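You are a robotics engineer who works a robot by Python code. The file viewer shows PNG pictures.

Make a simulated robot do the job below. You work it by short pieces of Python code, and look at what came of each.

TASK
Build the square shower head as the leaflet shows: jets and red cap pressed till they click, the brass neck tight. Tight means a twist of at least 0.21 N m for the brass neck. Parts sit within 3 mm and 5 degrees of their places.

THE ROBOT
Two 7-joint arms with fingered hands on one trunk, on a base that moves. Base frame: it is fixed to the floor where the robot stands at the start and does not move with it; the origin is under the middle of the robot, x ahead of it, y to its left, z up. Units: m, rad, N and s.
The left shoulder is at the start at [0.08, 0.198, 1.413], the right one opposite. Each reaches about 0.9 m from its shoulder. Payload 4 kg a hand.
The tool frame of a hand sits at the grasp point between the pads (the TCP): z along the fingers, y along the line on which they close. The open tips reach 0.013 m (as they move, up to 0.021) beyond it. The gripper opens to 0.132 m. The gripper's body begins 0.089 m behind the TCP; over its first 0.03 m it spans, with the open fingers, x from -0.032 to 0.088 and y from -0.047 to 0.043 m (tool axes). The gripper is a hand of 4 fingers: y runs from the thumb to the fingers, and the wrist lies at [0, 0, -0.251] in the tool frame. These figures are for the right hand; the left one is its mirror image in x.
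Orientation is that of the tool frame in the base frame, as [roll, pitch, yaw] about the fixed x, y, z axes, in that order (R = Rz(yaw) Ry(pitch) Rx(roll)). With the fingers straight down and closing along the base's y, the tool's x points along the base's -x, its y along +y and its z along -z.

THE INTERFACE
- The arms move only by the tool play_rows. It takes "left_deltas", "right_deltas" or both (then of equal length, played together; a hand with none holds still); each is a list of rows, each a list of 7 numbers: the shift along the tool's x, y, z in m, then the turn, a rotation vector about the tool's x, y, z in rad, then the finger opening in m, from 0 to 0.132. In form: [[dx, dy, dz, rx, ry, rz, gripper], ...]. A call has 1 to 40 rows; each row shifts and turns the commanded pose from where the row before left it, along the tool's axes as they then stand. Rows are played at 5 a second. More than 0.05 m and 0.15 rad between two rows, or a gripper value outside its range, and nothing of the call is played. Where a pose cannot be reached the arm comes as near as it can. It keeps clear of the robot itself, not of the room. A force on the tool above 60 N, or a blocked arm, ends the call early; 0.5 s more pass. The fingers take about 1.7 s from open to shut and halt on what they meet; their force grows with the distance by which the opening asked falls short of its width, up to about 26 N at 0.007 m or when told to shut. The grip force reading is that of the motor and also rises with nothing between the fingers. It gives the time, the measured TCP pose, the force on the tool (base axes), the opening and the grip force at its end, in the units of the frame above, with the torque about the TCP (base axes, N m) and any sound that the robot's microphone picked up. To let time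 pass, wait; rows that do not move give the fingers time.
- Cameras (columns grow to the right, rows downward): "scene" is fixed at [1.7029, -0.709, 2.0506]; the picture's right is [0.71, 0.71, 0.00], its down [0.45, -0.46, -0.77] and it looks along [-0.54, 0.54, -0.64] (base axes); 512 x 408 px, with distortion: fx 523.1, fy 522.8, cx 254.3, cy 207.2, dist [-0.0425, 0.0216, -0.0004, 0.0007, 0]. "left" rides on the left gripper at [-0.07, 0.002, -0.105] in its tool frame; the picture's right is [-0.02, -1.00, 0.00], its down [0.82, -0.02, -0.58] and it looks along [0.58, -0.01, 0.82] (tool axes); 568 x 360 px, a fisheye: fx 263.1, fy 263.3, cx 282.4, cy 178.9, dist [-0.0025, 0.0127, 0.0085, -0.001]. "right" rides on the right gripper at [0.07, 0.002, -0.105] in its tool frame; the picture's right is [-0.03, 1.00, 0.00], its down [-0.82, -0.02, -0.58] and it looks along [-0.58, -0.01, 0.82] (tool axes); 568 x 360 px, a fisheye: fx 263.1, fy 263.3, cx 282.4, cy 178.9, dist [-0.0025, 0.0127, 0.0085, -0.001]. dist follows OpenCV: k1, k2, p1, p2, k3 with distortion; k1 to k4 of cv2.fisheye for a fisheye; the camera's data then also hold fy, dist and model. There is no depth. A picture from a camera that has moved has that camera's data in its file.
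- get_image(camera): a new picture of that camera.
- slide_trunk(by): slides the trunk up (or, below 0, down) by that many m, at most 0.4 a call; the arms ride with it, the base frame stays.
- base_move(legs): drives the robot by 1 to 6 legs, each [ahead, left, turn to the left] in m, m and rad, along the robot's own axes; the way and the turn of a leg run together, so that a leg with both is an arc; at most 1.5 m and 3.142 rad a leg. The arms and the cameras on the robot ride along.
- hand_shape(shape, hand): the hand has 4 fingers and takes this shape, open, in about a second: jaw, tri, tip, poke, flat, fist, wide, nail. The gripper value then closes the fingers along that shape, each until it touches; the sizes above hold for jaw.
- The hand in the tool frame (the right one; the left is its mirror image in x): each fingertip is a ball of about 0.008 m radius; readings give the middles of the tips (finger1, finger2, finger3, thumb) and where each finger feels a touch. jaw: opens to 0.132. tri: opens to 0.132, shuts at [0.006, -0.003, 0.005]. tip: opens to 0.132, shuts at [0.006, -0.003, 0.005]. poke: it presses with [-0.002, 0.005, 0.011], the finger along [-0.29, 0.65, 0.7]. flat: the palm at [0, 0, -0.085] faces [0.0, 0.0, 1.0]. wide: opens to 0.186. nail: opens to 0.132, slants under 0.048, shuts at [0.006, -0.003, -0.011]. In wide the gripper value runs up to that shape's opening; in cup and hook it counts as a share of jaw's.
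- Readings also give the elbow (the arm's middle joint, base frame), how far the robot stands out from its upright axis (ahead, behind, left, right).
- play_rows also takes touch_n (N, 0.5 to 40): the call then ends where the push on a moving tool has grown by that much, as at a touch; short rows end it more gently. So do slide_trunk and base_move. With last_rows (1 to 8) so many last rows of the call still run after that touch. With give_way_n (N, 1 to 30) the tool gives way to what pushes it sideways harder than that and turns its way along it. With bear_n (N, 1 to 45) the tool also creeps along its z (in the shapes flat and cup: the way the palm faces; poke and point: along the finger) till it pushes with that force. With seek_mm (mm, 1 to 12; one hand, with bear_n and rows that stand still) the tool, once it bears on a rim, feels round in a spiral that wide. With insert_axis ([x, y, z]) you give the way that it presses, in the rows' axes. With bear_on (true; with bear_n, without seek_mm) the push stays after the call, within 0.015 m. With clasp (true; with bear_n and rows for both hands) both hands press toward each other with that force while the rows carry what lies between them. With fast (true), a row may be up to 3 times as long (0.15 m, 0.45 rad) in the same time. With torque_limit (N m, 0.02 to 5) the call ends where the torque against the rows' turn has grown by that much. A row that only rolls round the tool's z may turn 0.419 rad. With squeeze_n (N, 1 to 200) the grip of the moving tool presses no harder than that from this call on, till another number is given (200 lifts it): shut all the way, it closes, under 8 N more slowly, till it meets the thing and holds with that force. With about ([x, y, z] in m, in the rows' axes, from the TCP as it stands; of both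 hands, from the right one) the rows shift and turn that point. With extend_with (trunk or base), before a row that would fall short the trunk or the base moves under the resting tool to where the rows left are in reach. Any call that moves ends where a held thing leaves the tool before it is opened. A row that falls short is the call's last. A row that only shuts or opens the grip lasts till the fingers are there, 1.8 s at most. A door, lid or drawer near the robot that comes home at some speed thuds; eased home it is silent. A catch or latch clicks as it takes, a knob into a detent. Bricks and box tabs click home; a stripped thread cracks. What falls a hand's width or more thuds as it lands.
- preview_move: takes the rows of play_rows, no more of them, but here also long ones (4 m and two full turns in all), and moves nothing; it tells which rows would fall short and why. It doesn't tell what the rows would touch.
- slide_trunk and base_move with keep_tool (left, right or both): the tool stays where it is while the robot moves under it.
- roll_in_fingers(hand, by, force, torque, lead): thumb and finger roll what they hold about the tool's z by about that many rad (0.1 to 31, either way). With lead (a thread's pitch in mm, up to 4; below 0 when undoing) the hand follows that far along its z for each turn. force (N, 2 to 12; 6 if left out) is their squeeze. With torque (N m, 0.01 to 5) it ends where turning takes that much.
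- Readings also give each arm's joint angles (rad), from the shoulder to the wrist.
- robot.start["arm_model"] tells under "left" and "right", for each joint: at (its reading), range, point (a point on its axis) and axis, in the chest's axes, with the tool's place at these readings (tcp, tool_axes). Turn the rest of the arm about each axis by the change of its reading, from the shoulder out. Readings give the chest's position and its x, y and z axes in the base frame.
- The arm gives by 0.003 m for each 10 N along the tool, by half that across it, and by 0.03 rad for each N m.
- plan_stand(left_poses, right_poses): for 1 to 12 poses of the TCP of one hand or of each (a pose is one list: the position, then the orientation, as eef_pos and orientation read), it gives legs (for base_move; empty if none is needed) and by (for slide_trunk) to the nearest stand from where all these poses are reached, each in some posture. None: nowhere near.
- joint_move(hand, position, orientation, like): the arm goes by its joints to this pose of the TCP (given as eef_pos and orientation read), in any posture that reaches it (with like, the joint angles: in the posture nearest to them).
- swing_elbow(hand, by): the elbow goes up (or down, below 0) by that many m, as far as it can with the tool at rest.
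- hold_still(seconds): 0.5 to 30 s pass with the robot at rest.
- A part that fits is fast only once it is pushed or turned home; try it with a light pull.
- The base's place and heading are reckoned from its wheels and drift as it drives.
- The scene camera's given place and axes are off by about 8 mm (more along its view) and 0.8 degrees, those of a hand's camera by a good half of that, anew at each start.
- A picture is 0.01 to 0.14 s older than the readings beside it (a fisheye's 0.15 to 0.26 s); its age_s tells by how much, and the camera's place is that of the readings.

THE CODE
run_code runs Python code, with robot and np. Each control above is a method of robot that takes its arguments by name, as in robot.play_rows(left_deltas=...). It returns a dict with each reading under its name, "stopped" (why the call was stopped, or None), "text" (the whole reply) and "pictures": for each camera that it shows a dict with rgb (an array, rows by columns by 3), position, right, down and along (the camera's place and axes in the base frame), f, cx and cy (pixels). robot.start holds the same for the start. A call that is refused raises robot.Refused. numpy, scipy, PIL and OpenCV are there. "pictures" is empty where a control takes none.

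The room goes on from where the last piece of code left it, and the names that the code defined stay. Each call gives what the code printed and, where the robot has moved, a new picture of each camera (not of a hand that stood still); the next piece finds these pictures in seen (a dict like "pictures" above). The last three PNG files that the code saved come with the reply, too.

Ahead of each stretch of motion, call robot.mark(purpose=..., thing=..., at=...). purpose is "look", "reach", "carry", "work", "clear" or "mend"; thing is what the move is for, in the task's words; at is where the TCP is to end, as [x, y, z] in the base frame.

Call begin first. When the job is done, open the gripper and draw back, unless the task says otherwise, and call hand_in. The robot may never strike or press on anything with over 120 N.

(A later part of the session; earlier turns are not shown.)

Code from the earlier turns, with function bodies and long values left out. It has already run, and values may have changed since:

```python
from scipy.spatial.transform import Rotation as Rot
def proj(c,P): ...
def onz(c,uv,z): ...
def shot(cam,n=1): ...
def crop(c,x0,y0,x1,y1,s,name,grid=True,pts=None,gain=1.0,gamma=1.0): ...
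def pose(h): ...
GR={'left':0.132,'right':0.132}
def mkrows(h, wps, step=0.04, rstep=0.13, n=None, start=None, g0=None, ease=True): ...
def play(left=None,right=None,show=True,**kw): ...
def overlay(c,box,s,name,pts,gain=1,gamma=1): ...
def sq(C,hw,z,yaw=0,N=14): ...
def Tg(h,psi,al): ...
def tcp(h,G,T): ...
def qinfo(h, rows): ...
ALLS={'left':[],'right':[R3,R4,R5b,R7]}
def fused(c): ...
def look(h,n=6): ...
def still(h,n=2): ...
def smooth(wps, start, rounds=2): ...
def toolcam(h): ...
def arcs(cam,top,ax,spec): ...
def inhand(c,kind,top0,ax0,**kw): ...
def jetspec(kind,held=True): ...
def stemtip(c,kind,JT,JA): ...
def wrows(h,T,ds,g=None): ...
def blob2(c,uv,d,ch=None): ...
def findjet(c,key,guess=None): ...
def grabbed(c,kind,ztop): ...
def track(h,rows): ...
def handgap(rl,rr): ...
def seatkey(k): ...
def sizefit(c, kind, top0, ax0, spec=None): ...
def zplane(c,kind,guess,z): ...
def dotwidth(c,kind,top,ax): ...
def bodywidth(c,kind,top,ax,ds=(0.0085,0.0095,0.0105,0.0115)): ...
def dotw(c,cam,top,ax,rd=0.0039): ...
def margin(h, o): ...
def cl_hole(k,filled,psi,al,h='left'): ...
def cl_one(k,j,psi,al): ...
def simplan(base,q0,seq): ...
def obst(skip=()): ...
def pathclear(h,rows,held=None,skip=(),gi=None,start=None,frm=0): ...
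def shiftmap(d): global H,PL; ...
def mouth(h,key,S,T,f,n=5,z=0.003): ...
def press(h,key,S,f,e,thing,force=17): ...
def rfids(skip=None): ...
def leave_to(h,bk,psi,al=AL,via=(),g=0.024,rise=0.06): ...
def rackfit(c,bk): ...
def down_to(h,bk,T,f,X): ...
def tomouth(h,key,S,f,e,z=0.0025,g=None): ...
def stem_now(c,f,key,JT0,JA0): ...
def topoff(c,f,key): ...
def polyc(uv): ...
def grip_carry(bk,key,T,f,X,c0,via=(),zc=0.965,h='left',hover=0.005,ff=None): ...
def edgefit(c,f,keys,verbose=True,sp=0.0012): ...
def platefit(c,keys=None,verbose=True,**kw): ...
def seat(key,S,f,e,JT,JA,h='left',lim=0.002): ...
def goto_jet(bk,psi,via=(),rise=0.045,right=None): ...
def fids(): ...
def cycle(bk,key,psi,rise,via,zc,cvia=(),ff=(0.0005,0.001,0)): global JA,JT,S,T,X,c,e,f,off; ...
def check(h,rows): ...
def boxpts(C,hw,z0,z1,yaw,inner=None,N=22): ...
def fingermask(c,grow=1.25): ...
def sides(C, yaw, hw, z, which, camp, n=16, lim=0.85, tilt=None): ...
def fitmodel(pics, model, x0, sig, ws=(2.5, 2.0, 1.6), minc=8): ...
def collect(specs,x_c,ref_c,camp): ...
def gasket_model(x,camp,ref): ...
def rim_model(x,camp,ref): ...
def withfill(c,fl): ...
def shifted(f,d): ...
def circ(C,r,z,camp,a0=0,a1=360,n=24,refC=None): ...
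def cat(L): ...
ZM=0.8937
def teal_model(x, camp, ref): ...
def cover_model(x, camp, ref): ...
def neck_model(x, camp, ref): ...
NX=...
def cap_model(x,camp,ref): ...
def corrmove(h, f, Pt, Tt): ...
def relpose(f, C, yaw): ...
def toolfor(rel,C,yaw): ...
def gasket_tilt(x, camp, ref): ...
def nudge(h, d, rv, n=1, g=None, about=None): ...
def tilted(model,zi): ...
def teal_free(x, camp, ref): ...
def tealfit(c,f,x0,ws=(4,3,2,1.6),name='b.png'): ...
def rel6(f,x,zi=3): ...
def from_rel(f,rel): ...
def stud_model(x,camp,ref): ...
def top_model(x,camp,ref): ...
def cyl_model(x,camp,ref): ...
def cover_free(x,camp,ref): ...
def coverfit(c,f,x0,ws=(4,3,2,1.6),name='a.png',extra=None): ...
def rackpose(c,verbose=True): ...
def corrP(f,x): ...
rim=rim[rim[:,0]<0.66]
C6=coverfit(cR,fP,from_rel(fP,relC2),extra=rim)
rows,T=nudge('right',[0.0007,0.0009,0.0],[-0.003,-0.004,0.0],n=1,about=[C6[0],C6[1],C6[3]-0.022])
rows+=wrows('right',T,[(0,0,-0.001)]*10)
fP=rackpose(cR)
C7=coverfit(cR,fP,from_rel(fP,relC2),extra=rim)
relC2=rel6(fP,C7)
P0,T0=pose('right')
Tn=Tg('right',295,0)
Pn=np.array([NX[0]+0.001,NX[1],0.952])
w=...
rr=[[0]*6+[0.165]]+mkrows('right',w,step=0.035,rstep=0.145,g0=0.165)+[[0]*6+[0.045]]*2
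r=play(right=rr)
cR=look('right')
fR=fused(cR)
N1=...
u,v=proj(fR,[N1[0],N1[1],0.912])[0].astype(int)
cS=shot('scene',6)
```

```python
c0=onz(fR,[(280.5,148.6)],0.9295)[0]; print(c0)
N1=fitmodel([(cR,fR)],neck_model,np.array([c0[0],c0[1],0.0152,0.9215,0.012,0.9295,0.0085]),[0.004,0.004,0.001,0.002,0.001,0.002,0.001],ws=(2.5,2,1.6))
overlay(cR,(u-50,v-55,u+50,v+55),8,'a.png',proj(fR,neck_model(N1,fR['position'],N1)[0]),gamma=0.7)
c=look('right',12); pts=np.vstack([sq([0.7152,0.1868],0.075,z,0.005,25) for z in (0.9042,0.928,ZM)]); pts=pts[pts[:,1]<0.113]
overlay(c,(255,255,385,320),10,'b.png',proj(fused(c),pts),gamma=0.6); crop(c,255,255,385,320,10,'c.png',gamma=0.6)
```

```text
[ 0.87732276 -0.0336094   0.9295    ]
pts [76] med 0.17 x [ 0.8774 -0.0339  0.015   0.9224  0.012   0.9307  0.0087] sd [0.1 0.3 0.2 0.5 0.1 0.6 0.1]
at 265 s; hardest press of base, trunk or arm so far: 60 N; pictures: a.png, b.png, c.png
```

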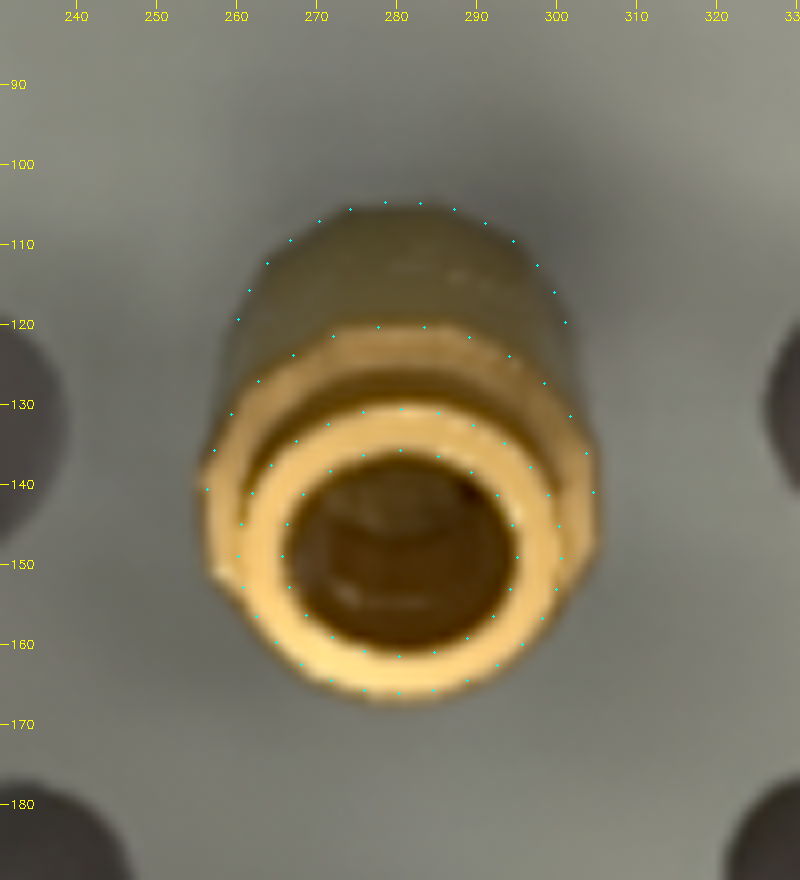

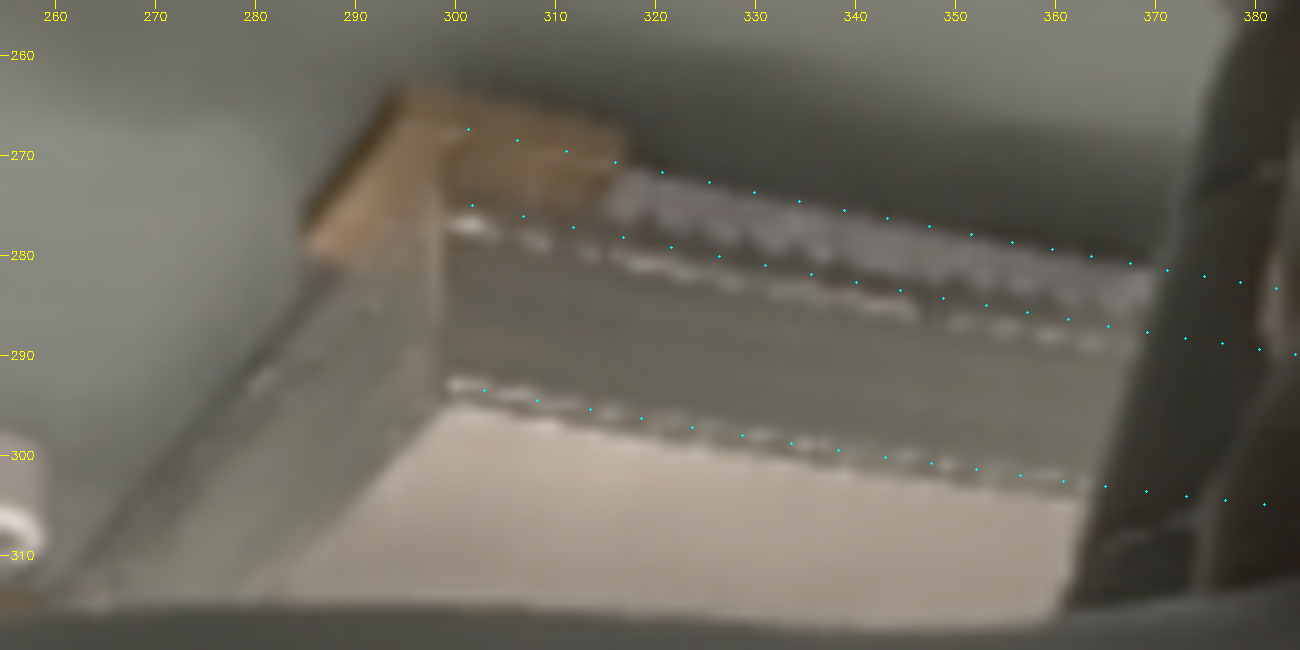

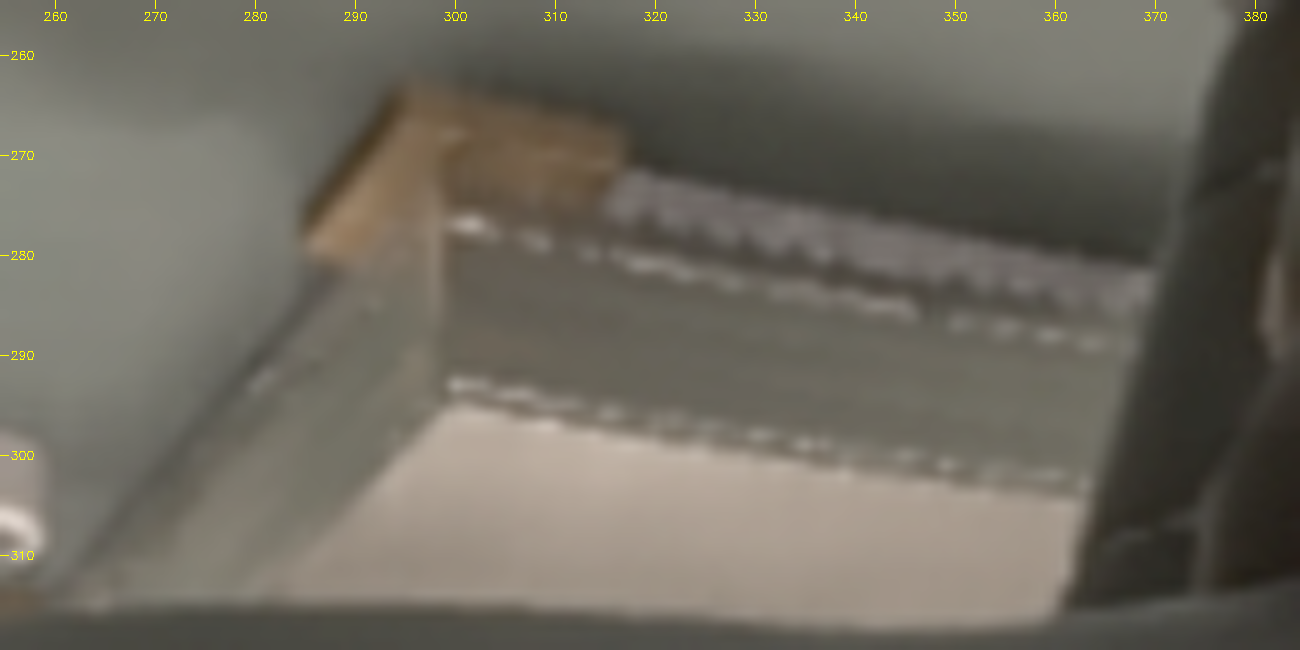

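```python
Pt=np.array([N1[0],N1[1],0.9175]); P,T=corrmove('right',fR,Pt,Tg('right',295,0))
rr=mkrows('right',[(P,T,0.036)],n=4)+[[0]*6+[0.036]]
print(check('right',rr))
robot.mark(purpose='reach',thing='brass neck',at=Pt.tolist())
r=play(right=rr,show=False)
cR=look('right'); fR=fused(cR); print(fR['P'])
N2=fitmodel([(cR,fR)],neck_model,N1,[0.003,0.003,0.0002,0.002,0.0002,0.002,0.0002],ws=(4,3,2,1.6))
e=fR['T'].T@(np.array([N2[0],N2[1],0.9125])-fR['P']); print('neck in tool',(e*1000).round(1))
u,v=proj(fR,[N2[0],N2[1],0.912])[0].astype(int); overlay(cR,(u-70,v-60,u+70,v+70),7,'a.png',proj(fR,neck_model(N2,fR['position'],N2)[0]),gamma=0.7)
```

```text
5 rows; every row is in reach | q end [ 0.05  0.31  0.75  0.54  2.51  1.94 -1.12] nearest link point [0.123 0.2  ] max|q6| 2.04 err 0.0000
True
[ 0.87696607 -0.03462007  0.91662846]
pts [74] med 0.16 x [ 0.8773 -0.0347  0.015   0.9224  0.0119  0.93    0.0087] sd [0.1 0.2 0.1 0.3 0.1 0.3 0.1]
neck in tool [ 0.2 -0.3  4.1]
at 266 s; hardest press of base, trunk or arm so far: 60 N; pictures: scene, right, a.png
```

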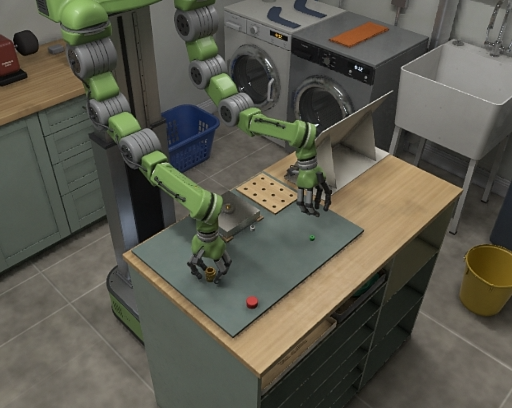

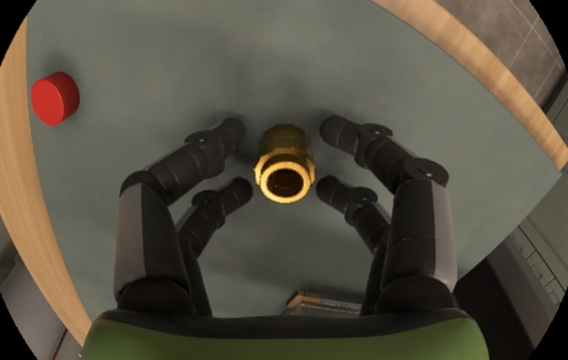

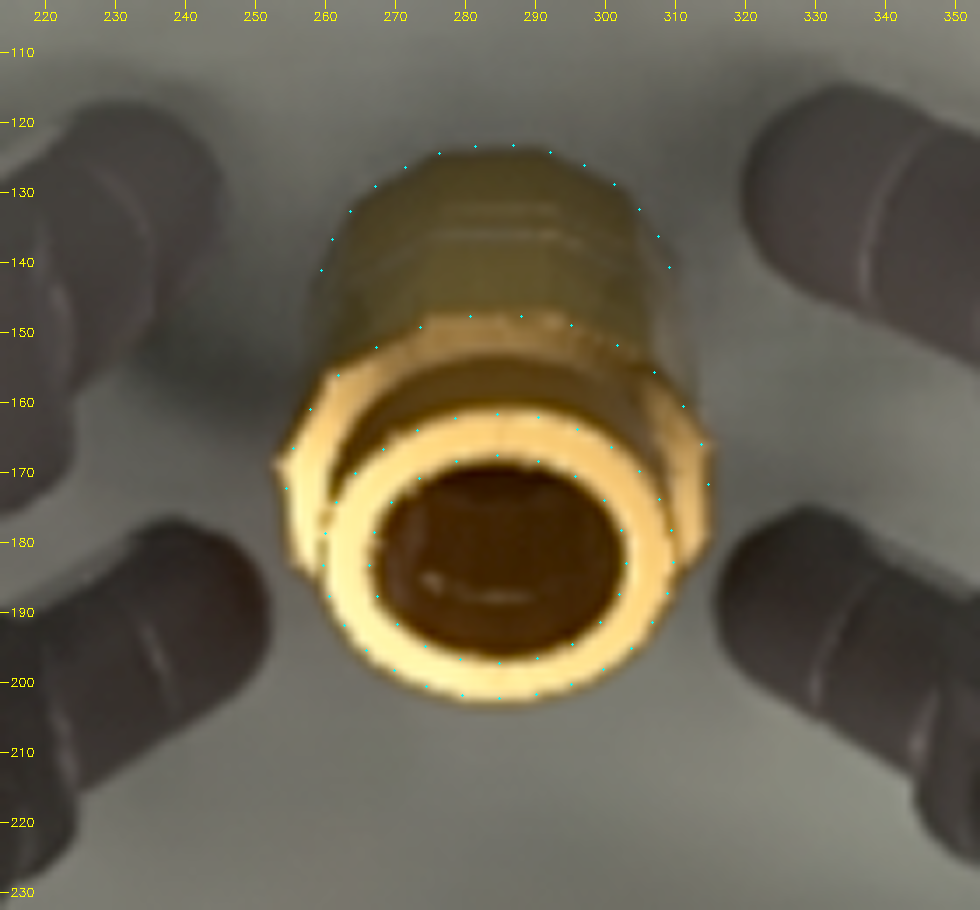

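```python
r=play(right=[[0]*6+[0.0]]*3,squeeze_n=14); print(r['right_fingertips'])
cR=look('right'); fR=fused(cR); print(fR['P'])
def neck_free(x,camp,ref):
    # cx,cy,-,ztop ; sizes fixed
    return cat([circ(x[:2],0.0119,x[3],camp,0,360,28,ref),circ(x[:2],0.0087,x[3],camp,0,360,20,ref),circ(x[:2],0.0149,x[3]-0.0077,camp,-60,60,10,ref),circ(x[:2],0.0149,x[3]-0.0363,camp,-25,25,6,ref)])
neck6=tilted(neck_free,3)
def neckfit(c,f,x0,ws=(3,2,1.6),name='a.png',st=0.03,extra=None):
    x=fitmodel([(c,f)],neck6,np.array(x0,float),[0.003,0.003,0.01,0.002,st,st],ws=ws); p=neck6(x,f['position'],x)[0]
    u,v=proj(f,[x[0],x[1],x[3]-0.018])[0].astype(int)
    if name: overlay(c,(u-70,v-70,u+70,v+60),7,name,proj(f,p if extra is None else np.vstack([p,extra])),gamma=0.7)
    return x
N3=neckfit(cR,fR,[N2[0],N2[1],0,N2[5],0,0]); relN=rel6(fR,N3); print(relN[0],relN[1][:,2])
```

```text
t 268.4 stopped: None
  left [0.9504, 0.3568, 0.9736] [3.135, -0.349, -0.002] F [0.1, 0.0, 1.3] M [0.0, 0.01, -0.02] gap 0.0239 gf 0.1
  right [0.8766, -0.036, 0.916] [-3.14, -0.002, -1.131] F [-0.3, 0.5, 0.6] M [-0.03, -0.01, -0.02] gap 0.0046 gf 9.9
  > left_mean force: [-0.13, 0.07, 0.05]
  > right_mean force: [-0.33, -0.1, 0.07]
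  > right_touch: [[0.0148, 0.0044, 0.0049], [-0.0133, 0.0086, 0.0039], [-0.0145, -0.0095, 0.0041], -]
  > right joints allow a turn about the tool's z of: [4.189, -1.92]
  > hardest press of base, trunk or arm so far: 60 N
  > stops so far: 3
[[0.0185, 0.0069, 0.0052], [-0.0171, 0.012, 0.0035], [-0.0179, -0.0126, 0.0049], [0.0195, -0.0048, 0.0038]]
[ 0.87664077 -0.03464855  0.91613346]
pts [17] med 0.14 x [ 0.8778 -0.0346 -0.      0.9304  0.0129 -0.0022] sd [ 0.5  0.9 10.   1.4 25.2 24.9]
[ 0.00048659 -0.00105209 -0.0142984 ] [ 0.01258901  0.00488003 -0.99990885]
at 268 s; hardest press of base, trunk or arm so far: 60 N; pictures: scene, right, a.png
```

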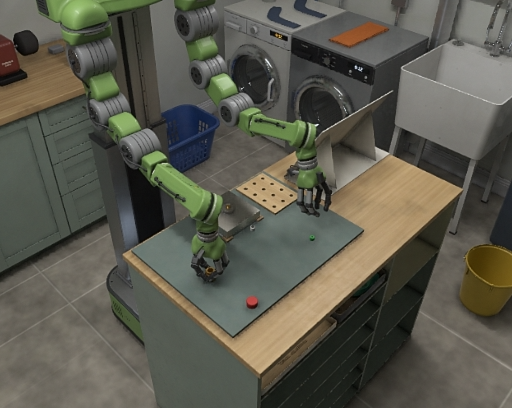

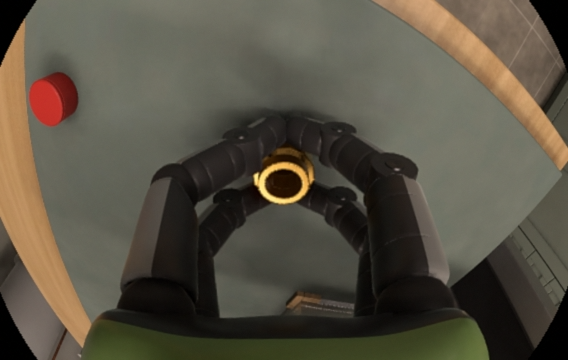

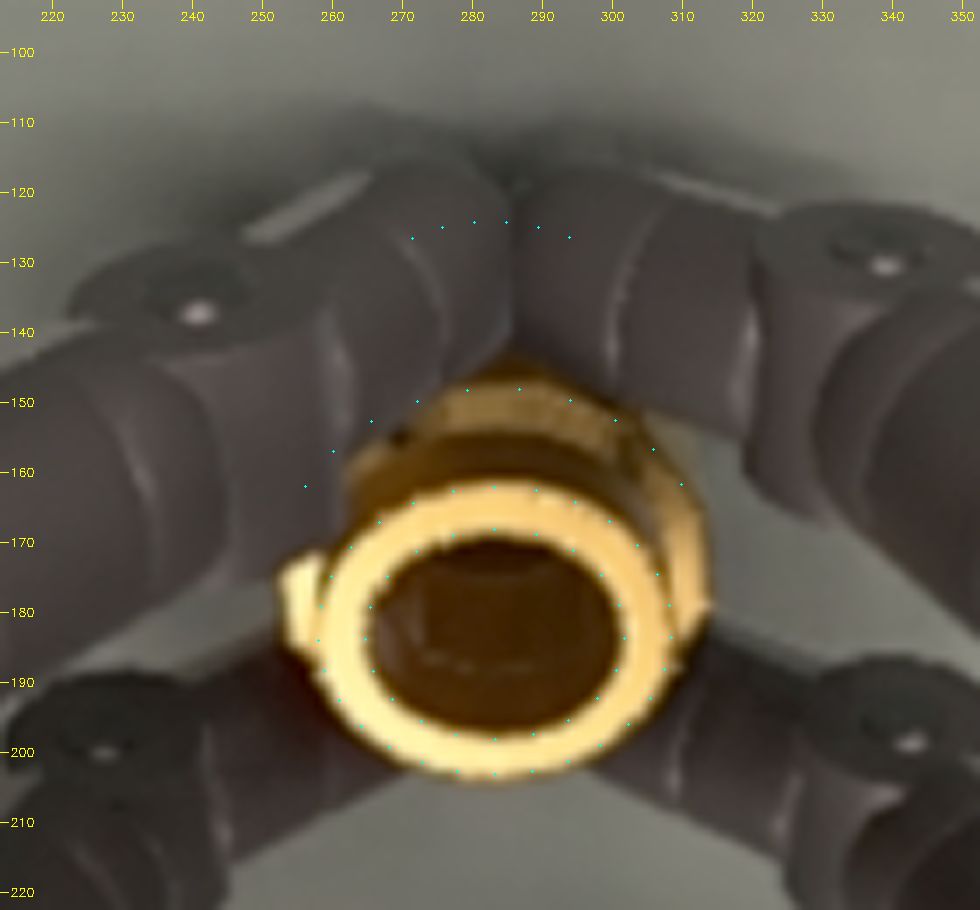

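```python
P0,T0=pose('right'); robot.mark(purpose='carry',thing='brass neck',at=[0.7153,0.1865,0.975])
r=play(right=wrows('right',T0,[(0,0,0.003),(0,0,0.006)])+still('right',2),squeeze_n=22); print(r['right_fingertips'])
cR=look('right'); fR=fused(cR); print(fR['P'])
_fm=fingermask
def nomask(c,grow=1): 
    m=np.zeros((360,568),bool); m[308:]=True; return m
def neckfit(c,f,x0,ws=(3,2,1.6),name='a.png',st=0.03,extra=None):
    global fingermask
    fingermask=nomask
    try: x=fitmodel([(c,f)],neck6,np.array(x0,float),[0.003,0.003,0.01,0.002,st,st],ws=ws)
    finally: fingermask=_fm
    p=neck6(x,f['position'],x)[0]; u,v=proj(f,[x[0],x[1],x[3]-0.018])[0].astype(int)
    if name: overlay(c,(u-70,v-70,u+70,v+60),7,name,proj(f,p if extra is None else np.vstack([p,extra])),gamma=0.7)
    return x
def neck_free(x,camp,ref):
    return cat([circ(x[:2],0.0119,x[3],camp,0,360,36,ref),circ(x[:2],0.0087,x[3],camp,0,360,28,ref),circ(x[:2],0.0149,x[3]-0.0077,camp,-15,15,4,ref)])
neck6=tilted(neck_free,3)
c_=ALLS['right'][-3]; f_=fused(c_); Na=neckfit(c_,f_,[N2[0],N2[1],0,N2[5],0,0],name=None); print('standing',rel6(f_,Na)[0],rel6(f_,Na)[1][:,2])
c_=ALLS['right'][-2]; f_=fused(c_); Nb=neckfit(c_,f_,from_rel(f_,relN),name=None); print('gripped',rel6(f_,Nb)[0],rel6(f_,Nb)[1][:,2])
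N4=neckfit(cR,fR,from_rel(fR,relN)); relN=rel6(fR,N4); print('lifted',relN[0],relN[1][:,2])
```

```text
t 269.6 stopped: None
  left [0.9504, 0.3567, 0.9736] [3.135, -0.349, -0.002] F [0.0, 0.0, 0.0] M [-0.03, 0.01, -0.01] gap 0.0239 gf 0.1
  right [0.8776, -0.0354, 0.9262] [-3.138, -0.002, -1.131] F [-0.4, 0.9, -2.1] M [0.01, -0.01, -0.02] gap 0.0031 gf 21.5
  > left_mean force: [-0.23, 0.12, 0.05]
  > right_mean force: [-0.38, 0.22, -1.65]
  > right_touch: [-, [-0.0137, 0.0076, 0.0077], [-0.0139, -0.0104, 0.0084], -]
  > right joints allow a turn about the tool's z of: [4.189, -1.92]
  > hardest press of base, trunk or arm so far: 60 N
  > stops so far: 3
[[0.0182, 0.0063, 0.004], [-0.0179, 0.0089, 0.0027], [-0.0179, -0.0126, 0.0049], [0.0199, -0.0001, 0.0013]]
[ 0.87768416 -0.03419733  0.926651  ]
pts [68] med 0.17 x [ 0.8772 -0.0345 -0.      0.9298  0.0115 -0.0028] sd [ 0.2  0.3 10.   0.5 12.7 11.1]
standing [-5.46179998e-06 -3.74593777e-04 -1.31765439e-02] [ 0.01120652  0.00362278 -0.99993064]
pts [68] med 0.13 x [ 0.8779 -0.0349 -0.      0.9311  0.0079 -0.0103] sd [ 0.1  0.3 10.   0.5 12.  11.2]
gripped [ 0.00081756 -0.00110307 -0.01492969] [ 0.00465578  0.0101016  -0.99993814]
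pts [65] med 0.21 x [ 8.800e-01 -3.320e-02  3.000e-04  9.401e-01 -1.370e-02 -1.190e-02] sd [ 0.2  0.5 10.   0.7 14.9 12.5]
lifted [ 0.00017618 -0.00256692 -0.01348583] [-0.01461922  0.00163224 -0.9998918 ]
at 270 s; hardest press of base, trunk or arm so far: 60 N; pictures: scene, right, a.png
```

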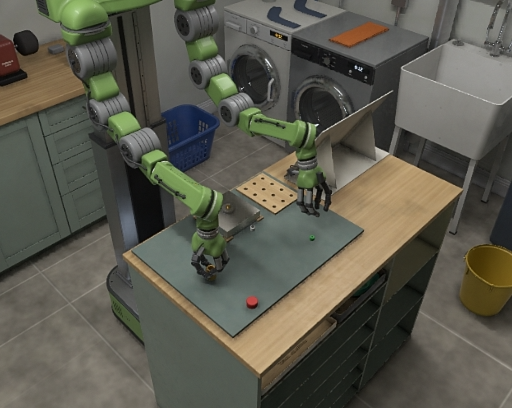

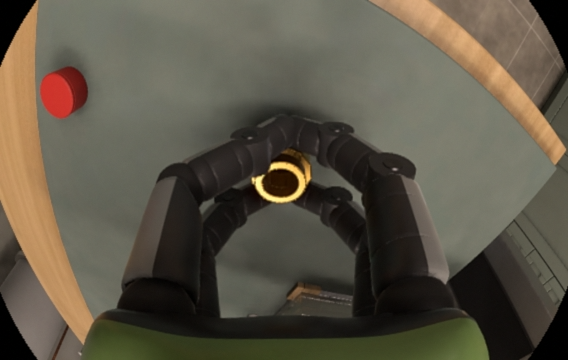

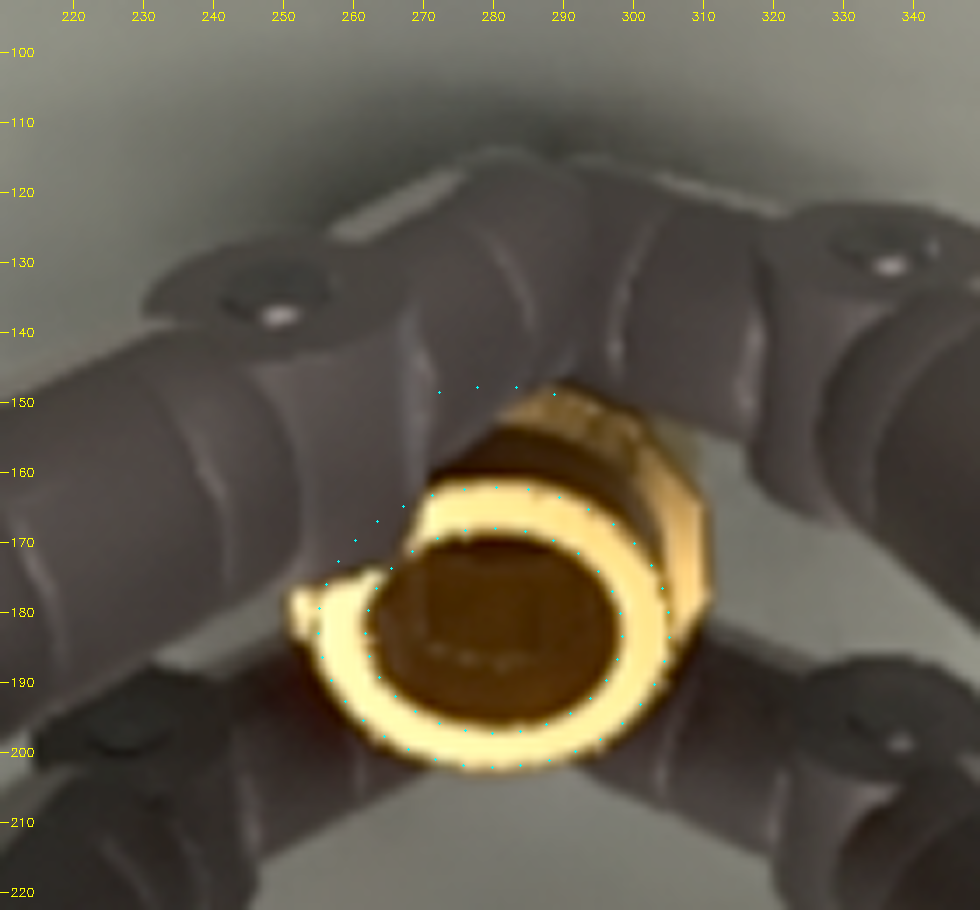

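```python
P0,T0=pose('right'); robot.mark(purpose='mend',thing='brass neck',at=(P0+[0,0,-0.0095]).tolist())
r=play(right=wrows('right',T0,[(0,0,-0.004),(0,0,-0.003)]+[(0,0,-0.001)]*5),touch_n=2.0)
r=play(right=[[0]*6+[0.046]]+[[-0.009,0,0,0,0,0,0.046]]*2+[[0]*6+[0.046]]*2); print(r['right_fingertips'])
cR=look('right'); fR=fused(cR); print(fR['P'])
c0=np.array([N2[0],N2[1],0.015,0.9224,0.0119,0.930,0.0087])
N5=fitmodel([(cR,fR)],neck_model,c0,[0.003,0.003,0.0002,0.002,0.0002,0.002,0.0002],ws=(4,3,2,1.6))
e=fR['T'].T@(np.array([N5[0],N5[1],0.9125])-fR['P']); print('neck in tool',(e*1000).round(1))
u,v=proj(fR,[N5[0],N5[1],0.912])[0].astype(int); overlay(cR,(u-70,v-60,u+70,v+70),7,'a.png',proj(fR,neck_model(N5,fR['position'],N5)[0]),gamma=0.7)
```

```text
t 271.4 stopped: stopped in row 6 (right hand): the force on the tool changed by as much as was asked; the commanded pose now lies on the row's line, as far along as the tool got
  left [0.9503, 0.3569, 0.9737] [3.135, -0.349, -0.002] F [0.4, 0.3, -0.6] M [0.0, 0.01, -0.01] gap 0.0239 gf 0.1
  right [0.8782, -0.0344, 0.9178] [-3.138, -0.002, -1.131] F [-0.6, -0.3, -0.2] M [0.03, -0.03, 0.01] gap 0.0031 gf 22.0
  > right_touch: [-, [-0.0144, 0.0069, 0.0086], [-0.0144, -0.0099, 0.0087], -]
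  > right joints allow a turn about the tool's z of: [4.189, -1.92]
  > hardest press of base, trunk or arm so far: 60 N
  > stops so far: 3
  > stopped in row 6 (right hand): the force on the tool changed by as much as was asked; the commanded pose now lies on the row's line, as far along as the tool got
t 273.5 stopped: None
  left [0.9504, 0.3568, 0.9736] [3.135, -0.349, -0.002] F [-0.6, 0.4, 0.7] M [0.01, -0.02, 0.01] gap 0.0239 gf 0.1
  right [0.8707, -0.0191, 0.9175] [-3.138, -0.002, -1.131] F [-0.3, 0.2, 0.1] M [-0.01, -0.04, 0.03] gap 0.026 gf 0.0
  > left_mean force: [0.06, 0.11, 0.09]
  > right_mean force: [0.27, 0.16, 0.48]
  > right joints allow a turn about the tool's z of: [4.189, -1.92]
  > hardest press of base, trunk or arm so far: 60 N
  > stops so far: 3
[[0.0178, 0.016, 0.0035], [-0.0175, 0.0159, 0.0045], [-0.0174, -0.0167, 0.0038], [0.0192, -0.0201, 0.0039]]
[ 0.86949947 -0.01843055  0.91738003]
pts [26] med 0.35 x [ 0.8763 -0.0344  0.015   0.9202  0.0118  0.9269  0.0087] sd [0.2 0.4 0.2 1.6 0.1 0.9 0.1]
neck in tool [17.3  0.7  4.9]
at 274 s; hardest press of base, trunk or arm so far: 60 N; pictures: scene, right, a.png
```

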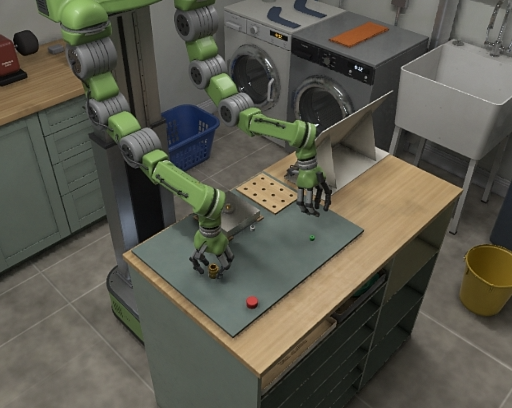

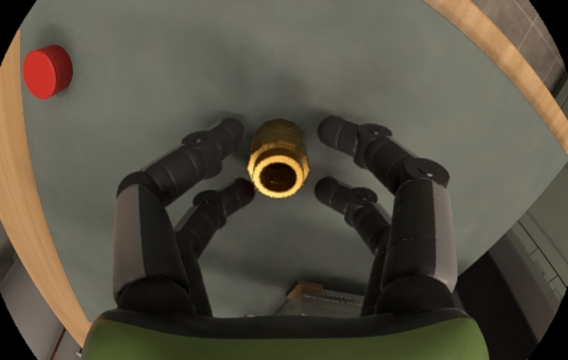

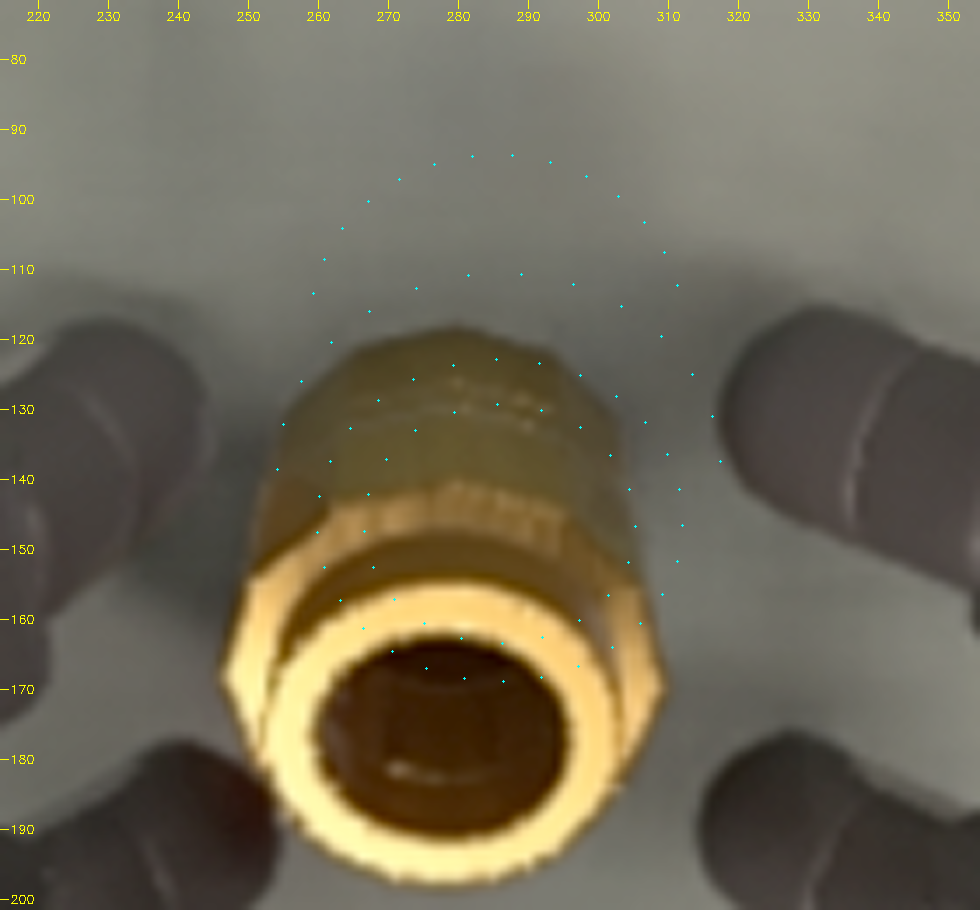

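```python
cR=look('right'); fR=fused(cR); print(fR['P'],cR['tips'],cR.get('age_s'))
c0=onz(fR,[(277.7,176.5)],0.930)[0]
N5=fitmodel([(cR,fR)],neck_model,np.array([c0[0],c0[1],0.015,0.9224,0.0119,0.930,0.0087]),[0.003,0.003,0.0002,0.002,0.0002,0.002,0.0002],ws=(3,2,1.6))
e=fR['T'].T@(np.array([N5[0],N5[1],0.9125])-fR['P']); print('neck in tool',(e*1000).round(1))
u,v=proj(fR,[N5[0],N5[1],0.912])[0].astype(int); overlay(cR,(u-70,v-60,u+70,v+70),7,'a.png',proj(fR,neck_model(N5,fR['position'],N5)[0]),gamma=0.7)
g=robot.get_image(camera='right'); print(g['text'][:1500])
```

```text
[ 0.86952497 -0.01844479  0.91738263] [[ 0.0178  0.016   0.0035]
 [-0.0175  0.0159  0.0045]
 [-0.0174 -0.0167  0.0038]
 [ 0.0192 -0.0201  0.0039]] 0.244
pts [49] med 0.15 x [ 0.8739 -0.0197  0.0149  0.9224  0.0119  0.9303  0.0087] sd [0.1 0.2 0.1 0.4 0.1 0.3 0.1]
neck in tool [ 3.  -3.5  4.9]
taken
at 274 s; hardest press of base, trunk or arm so far: 60 N; pictures: a.png
```

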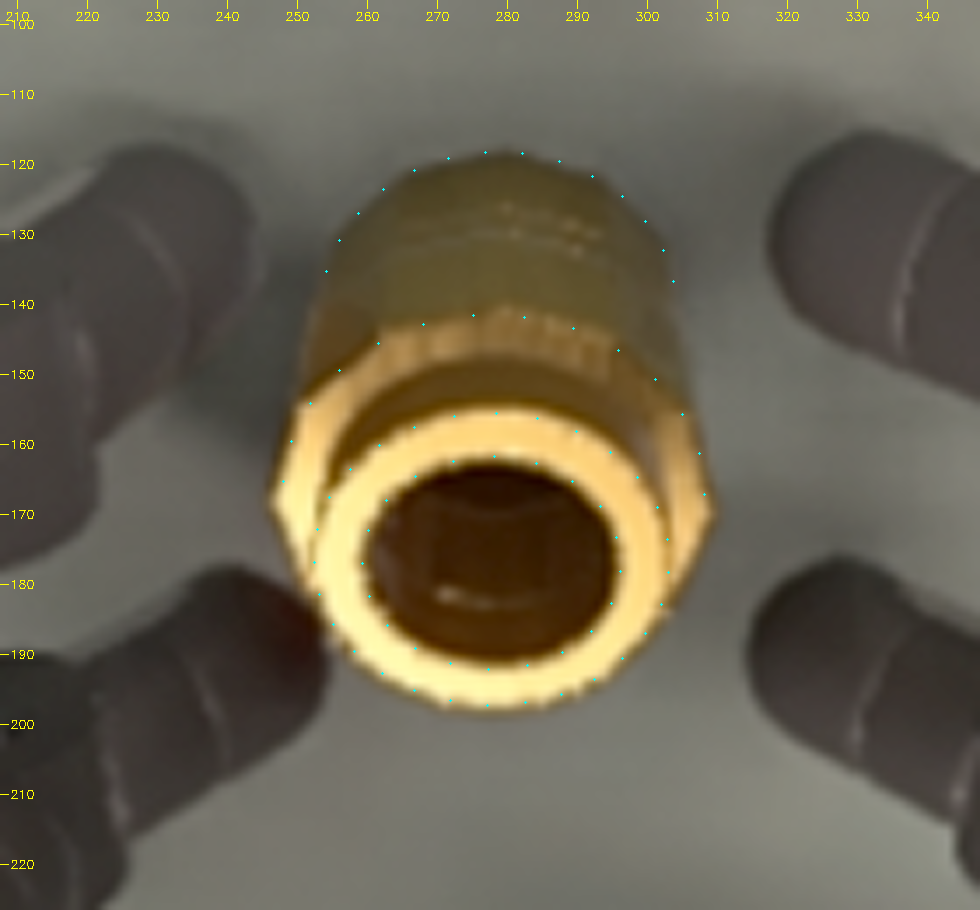

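```python
Tn=Tg('right',295+14,0); Pt=tcp('right',[N5[0],N5[1],0.9135],Tn)
robot.mark(purpose='mend',thing='brass neck',at=Pt.tolist())
r=play(right=[[0]*6+[0.05]]*2); print(r['right_fingertips'])
if r['right_finger_gap']>0.045:
    P,T=corrmove('right',fR,Pt,Tn); r=play(right=mkrows('right',[(P,T,0.05)],n=3,ease=False)+[[0]*6+[0.05]]*2,show=False); print(r['right_fingertips'])
    cR=look('right'); fR=fused(cR); print(fR['P'])
    N6=fitmodel([(cR,fR)],neck_model,N5,[0.003,0.003,0.0002,0.002,0.0002,0.002,0.0002],ws=(4,3,2,1.6))
    e=fR['T'].T@(np.array([N6[0],N6[1],0.9135])-fR['P']); print('neck in tool',(e*1000).round(1))
    u,v=proj(fR,[N6[0],N6[1],0.912])[0].astype(int); overlay(cR,(u-70,v-60,u+70,v+70),7,'a.png',proj(fR,neck_model(N6,fR['position'],N6)[0]),gamma=0.7)
```

```text
t 274.7 stopped: None
  left [0.9502, 0.3569, 0.9737] [3.135, -0.349, -0.002] F [-0.3, 0.3, 0.6] M [-0.03, -0.03, -0.02] gap 0.0239 gf 0.1
  right [0.8704, -0.0191, 0.9174] [-3.138, -0.002, -1.131] F [-0.7, 0.6, -0.4] M [-0.04, -0.02, -0.01] gap 0.0491 gf 0.1
  > left_mean force: [0.03, -0.11, 0.01]
  > right_mean force: [-0.01, -0.16, -0.03]
  > right joints allow a turn about the tool's z of: [4.189, -1.92]
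  > hardest press of base, trunk or arm so far: 60 N
  > stops so far: 3
[[0.0179, 0.0334, 0.0053], [-0.0178, 0.0329, 0.0049], [-0.0179, -0.0329, 0.0046], [0.0192, -0.0328, 0.0066]]
[[0.0179, 0.0334, 0.0053], [-0.0178, 0.0329, 0.0049], [-0.0179, -0.0329, 0.0046], [0.0192, -0.0328, 0.0066]]
[ 0.86073159 -0.00526827  0.91833113]
pts [76] med 0.23 x [ 0.8721 -0.019   0.0154  0.9228  0.012   0.9297  0.0087] sd [0.2 0.2 0.2 0.5 0.1 0.5 0.1]
neck in tool [17.9 -0.2  4.8]
at 276 s; hardest press of base, trunk or arm so far: 60 N; pictures: scene, right, a.png
```

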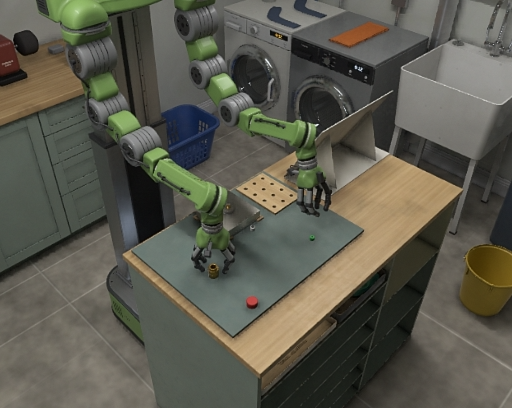

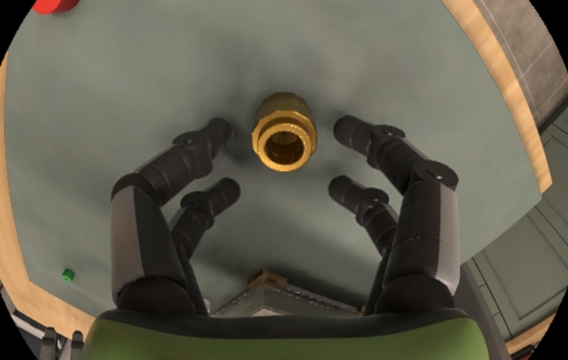

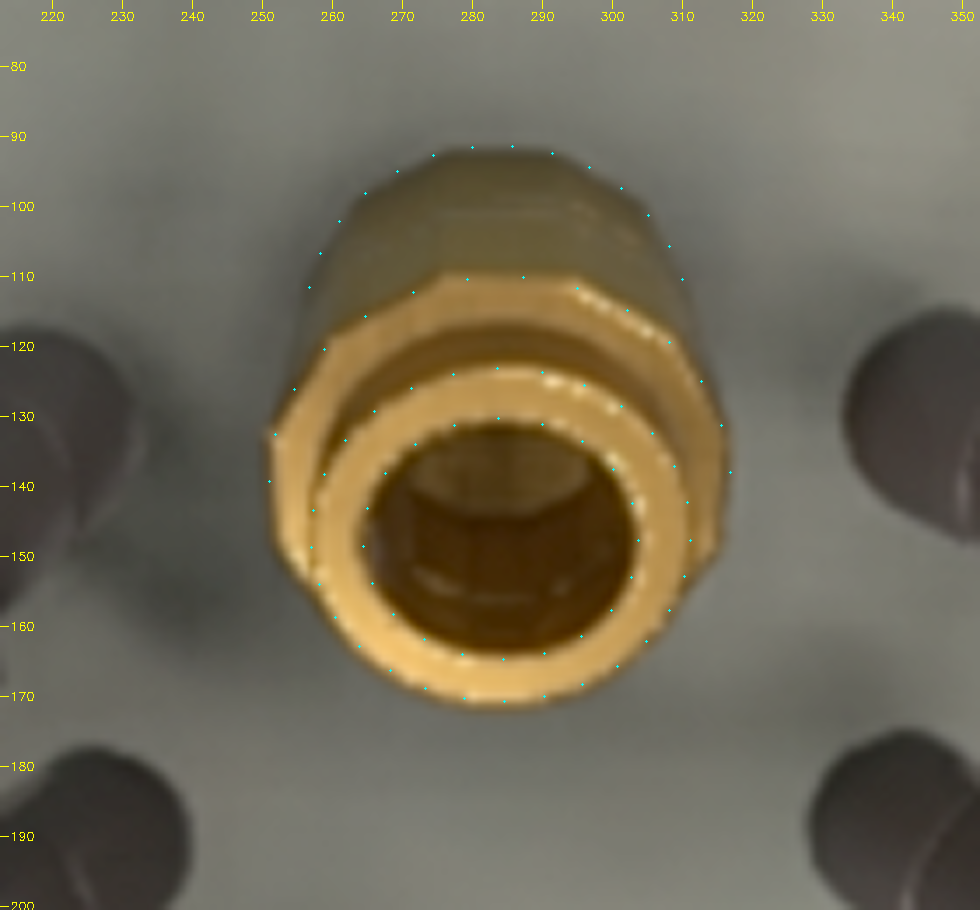

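```python
r=play(right=[[0]*6+[0.014]]*3,squeeze_n=20); print(r['right_fingertips'])
cR=look('right'); fR=fused(cR); print(fR['P'])
def neck_free(x,camp,ref):
    return cat([circ(x[:2],0.0120,x[3],camp,0,360,36,ref),circ(x[:2],0.0087,x[3],camp,0,360,28,ref),circ(x[:2],0.0151,x[3]-0.0074,camp,-55,55,12,ref),circ(x[:2],0.0151,x[3]-0.0361,camp,-45,45,12,ref)])
neck6=tilted(neck_free,3)
c_=ALLS['right'][-2]; f_=fused(c_); Na=neckfit(c_,f_,[N6[0],N6[1],0,N6[5],0,0],name=None,st=0.06); print('standing',rel6(f_,Na)[0],rel6(f_,Na)[1][:,2])
N7=neckfit(cR,fR,from_rel(fR,rel6(f_,Na)),st=0.06); relN=rel6(fR,N7); print('gripped',relN[0],relN[1][:,2])
```

```text
t 277.1 stopped: None
  left [0.9504, 0.357, 0.9736] [3.135, -0.349, -0.002] F [0.2, 0.8, -0.5] M [0.0, -0.01, 0.01] gap 0.0239 gf 0.0
  right [0.8616, -0.0056, 0.9185] [-3.141, 0.007, -0.889] F [0.1, 0.5, 0.3] M [0.01, -0.01, -0.03] gap 0.0199 gf 19.8
  > left_mean force: [0.1, 0.0, 0.04]
  > right_mean force: [0.21, 0.14, 0.27]
  > right_touch: [[0.0185, 0.017, 0.0056], -, -, [0.0186, -0.0145, 0.0044]]
  > right joints allow a turn about the tool's z of: [4.363, -1.745]
  > hardest press of base, trunk or arm so far: 60 N
  > stops so far: 3
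[[0.018, 0.0223, 0.0055], [-0.0173, 0.0047, -0.0004], [-0.0184, -0.0057, -0.0001], [0.0191, -0.0189, 0.0045]]
[ 0.86099182 -0.00536315  0.91792576]
pts [88] med 0.22 x [ 0.8724 -0.0191 -0.      0.9301 -0.0033 -0.0013] sd [ 0.1  0.1 10.   0.3  5.3  5.5]
standing [ 0.01804749 -0.00022602 -0.01185646] [-0.00669626  0.00172598 -0.99997609]
pts [87] med 0.21 x [ 0.8719 -0.0195 -0.0018  0.9297  0.0019 -0.0038] sd [ 0.1  0.1 10.   0.3  5.2  6.1]
gripped [ 0.01775932  0.00046732 -0.01188455] [-0.00617454  0.00501563 -0.99996836]
at 277 s; hardest press of base, trunk or arm so far: 60 N; pictures: scene, right, a.png
```

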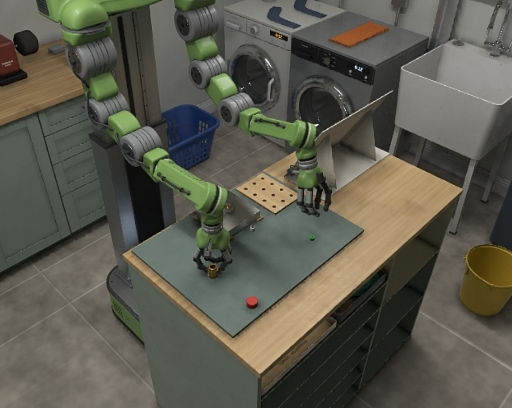

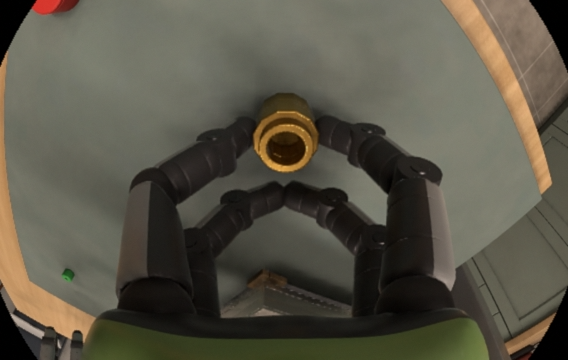

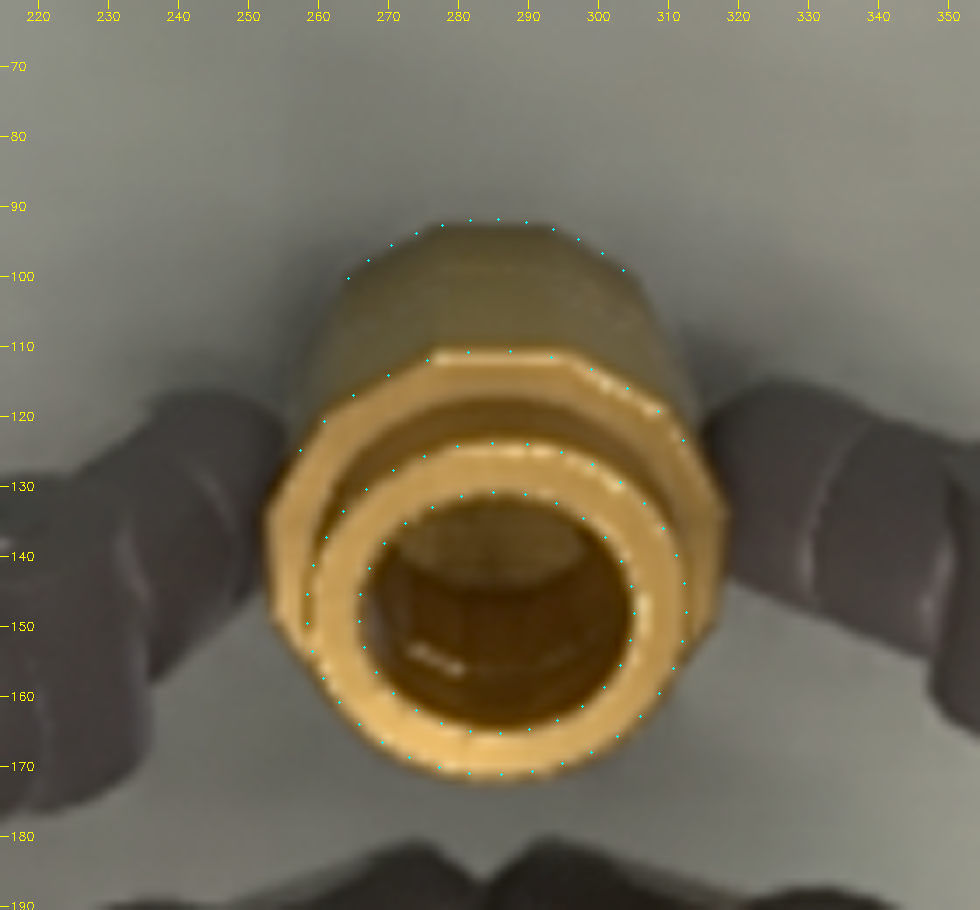

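```python
NB=relN[0]-relN[1][:,2]*0.036; print(NB)
P0,T0=pose('right'); g=0.014
def at_neck(psi,B): 
    T=Tg('right',psi,0); return np.array(B)-T@NB,T
Pe,Te=at_neck(408,[0.7153,0.1865,0.957])
w=smooth([(P0+[0,0,0.03],T0,g),(*at_neck(335,[0.835,0.03,0.968]),g),(*at_neck(400,[0.7153,0.1865,0.968]),g),(Pe,Te,g)],(P0+[0,0,0.008],T0,g))
rr=wrows('right',T0,[(0,0,0.008)],g)+mkrows('right',w,step=0.03,rstep=0.14,start=(P0+[0,0,0.008],T0),g0=g)+[[0]*6+[g]]*2
print(check('right',rr),handgap(still('left',len(rr)),rr)); print([np.round(p+t@NB,3).tolist() for p,t,_ in track('right',rr)])
def turnrows(h,A,ang,n,dz=0.0,g=None):
    # turn clockwise from above (about the tool's z) round the point A of the tool frame
    R=Rot.from_rotvec([0,0,ang/n]).as_matrix(); d=np.array(A)-R@np.array(A); return [[float(d[0]),float(d[1]),dz/n,0,0,ang/n,GR[h] if g is None else g]]*n
o=qinfo('right',rr+wrows('right',Te,[(0,0,-0.01)])+turnrows('right',NB,5.6,38)); print(o[len(rr)-1::4].round(2)); print(margin('right',o[len(rr)-1::4]))
```

```text
[0.0179816  0.00028675 0.02411431]
17 rows; every row is in reach | q end [-0.48 -0.51  1.57  0.69  2.38  2.18 -2.69] nearest link point [0.029 0.211] max|q6| 2.25 err 0.0000
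True [0.25 0.24 0.23 0.22 0.21 0.19 0.18 0.16 0.15 0.14 0.13 0.12 0.12 0.12
 0.12 0.12 0.12]
[[0.873, -0.02, 0.902], [0.871, -0.017, 0.916], [0.861, -0.004, 0.937], [0.849, 0.011, 0.951], [0.837, 0.028, 0.961], [0.825, 0.045, 0.966], [0.811, 0.064, 0.968], [0.797, 0.083, 0.968], [0.783, 0.102, 0.968], [0.768, 0.121, 0.968], [0.754, 0.14, 0.968], [0.738, 0.159, 0.968], [0.725, 0.175, 0.966], [0.716, 0.185, 0.962], [0.715, 0.187, 0.957], [0.715, 0.187, 0.957], [0.715, 0.187, 0.957]]
[[-0.48 -0.51  1.57  0.69  2.38  2.18 -2.69  0.    0.  ]
 [-0.5  -0.48  1.48  0.77  2.37  2.19 -2.24  0.    0.  ]
 [-0.53 -0.43  1.38  0.84  2.33  2.25 -1.66  0.    0.  ]
 [-0.54 -0.35  1.27  0.91  2.3   2.31 -1.1   0.    0.  ]
 [-0.54 -0.27  1.16  0.96  2.26  2.36 -0.54  0.    0.  ]
 [-0.52 -0.19  1.05  1.02  2.23  2.41 -0.    0.    0.  ]
 [-0.5  -0.13  0.95  1.1   2.19  2.46  0.52  0.    0.  ]
 [-0.48 -0.1   0.86  1.19  2.14  2.52  1.04  0.    0.  ]
 [-0.46 -0.08  0.77  1.29  2.08  2.6   1.55  0.    0.  ]
 [-0.45 -0.07  0.68  1.4   2.    2.69  2.06  0.    0.  ]]
[(np.float64(0.006), np.float64(0.236)), (np.float64(0.01), np.float64(0.236)), (np.float64(0.018), np.float64(0.233)), (np.float64(0.029), np.float64(0.228)), (np.float64(0.041), np.float64(0.221)), (np.float64(0.051), np.float64(0.214)), (np.float64(0.059), np.float64(0.209)), (np.float64(0.064), np.float64(0.206)), (np.float64(0.066), np.float64(0.204)), (np.float64(0.068), np.float64(0.203))]
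at 277 s; hardest press of base, trunk or arm so far: 60 N; pictures: scene
```

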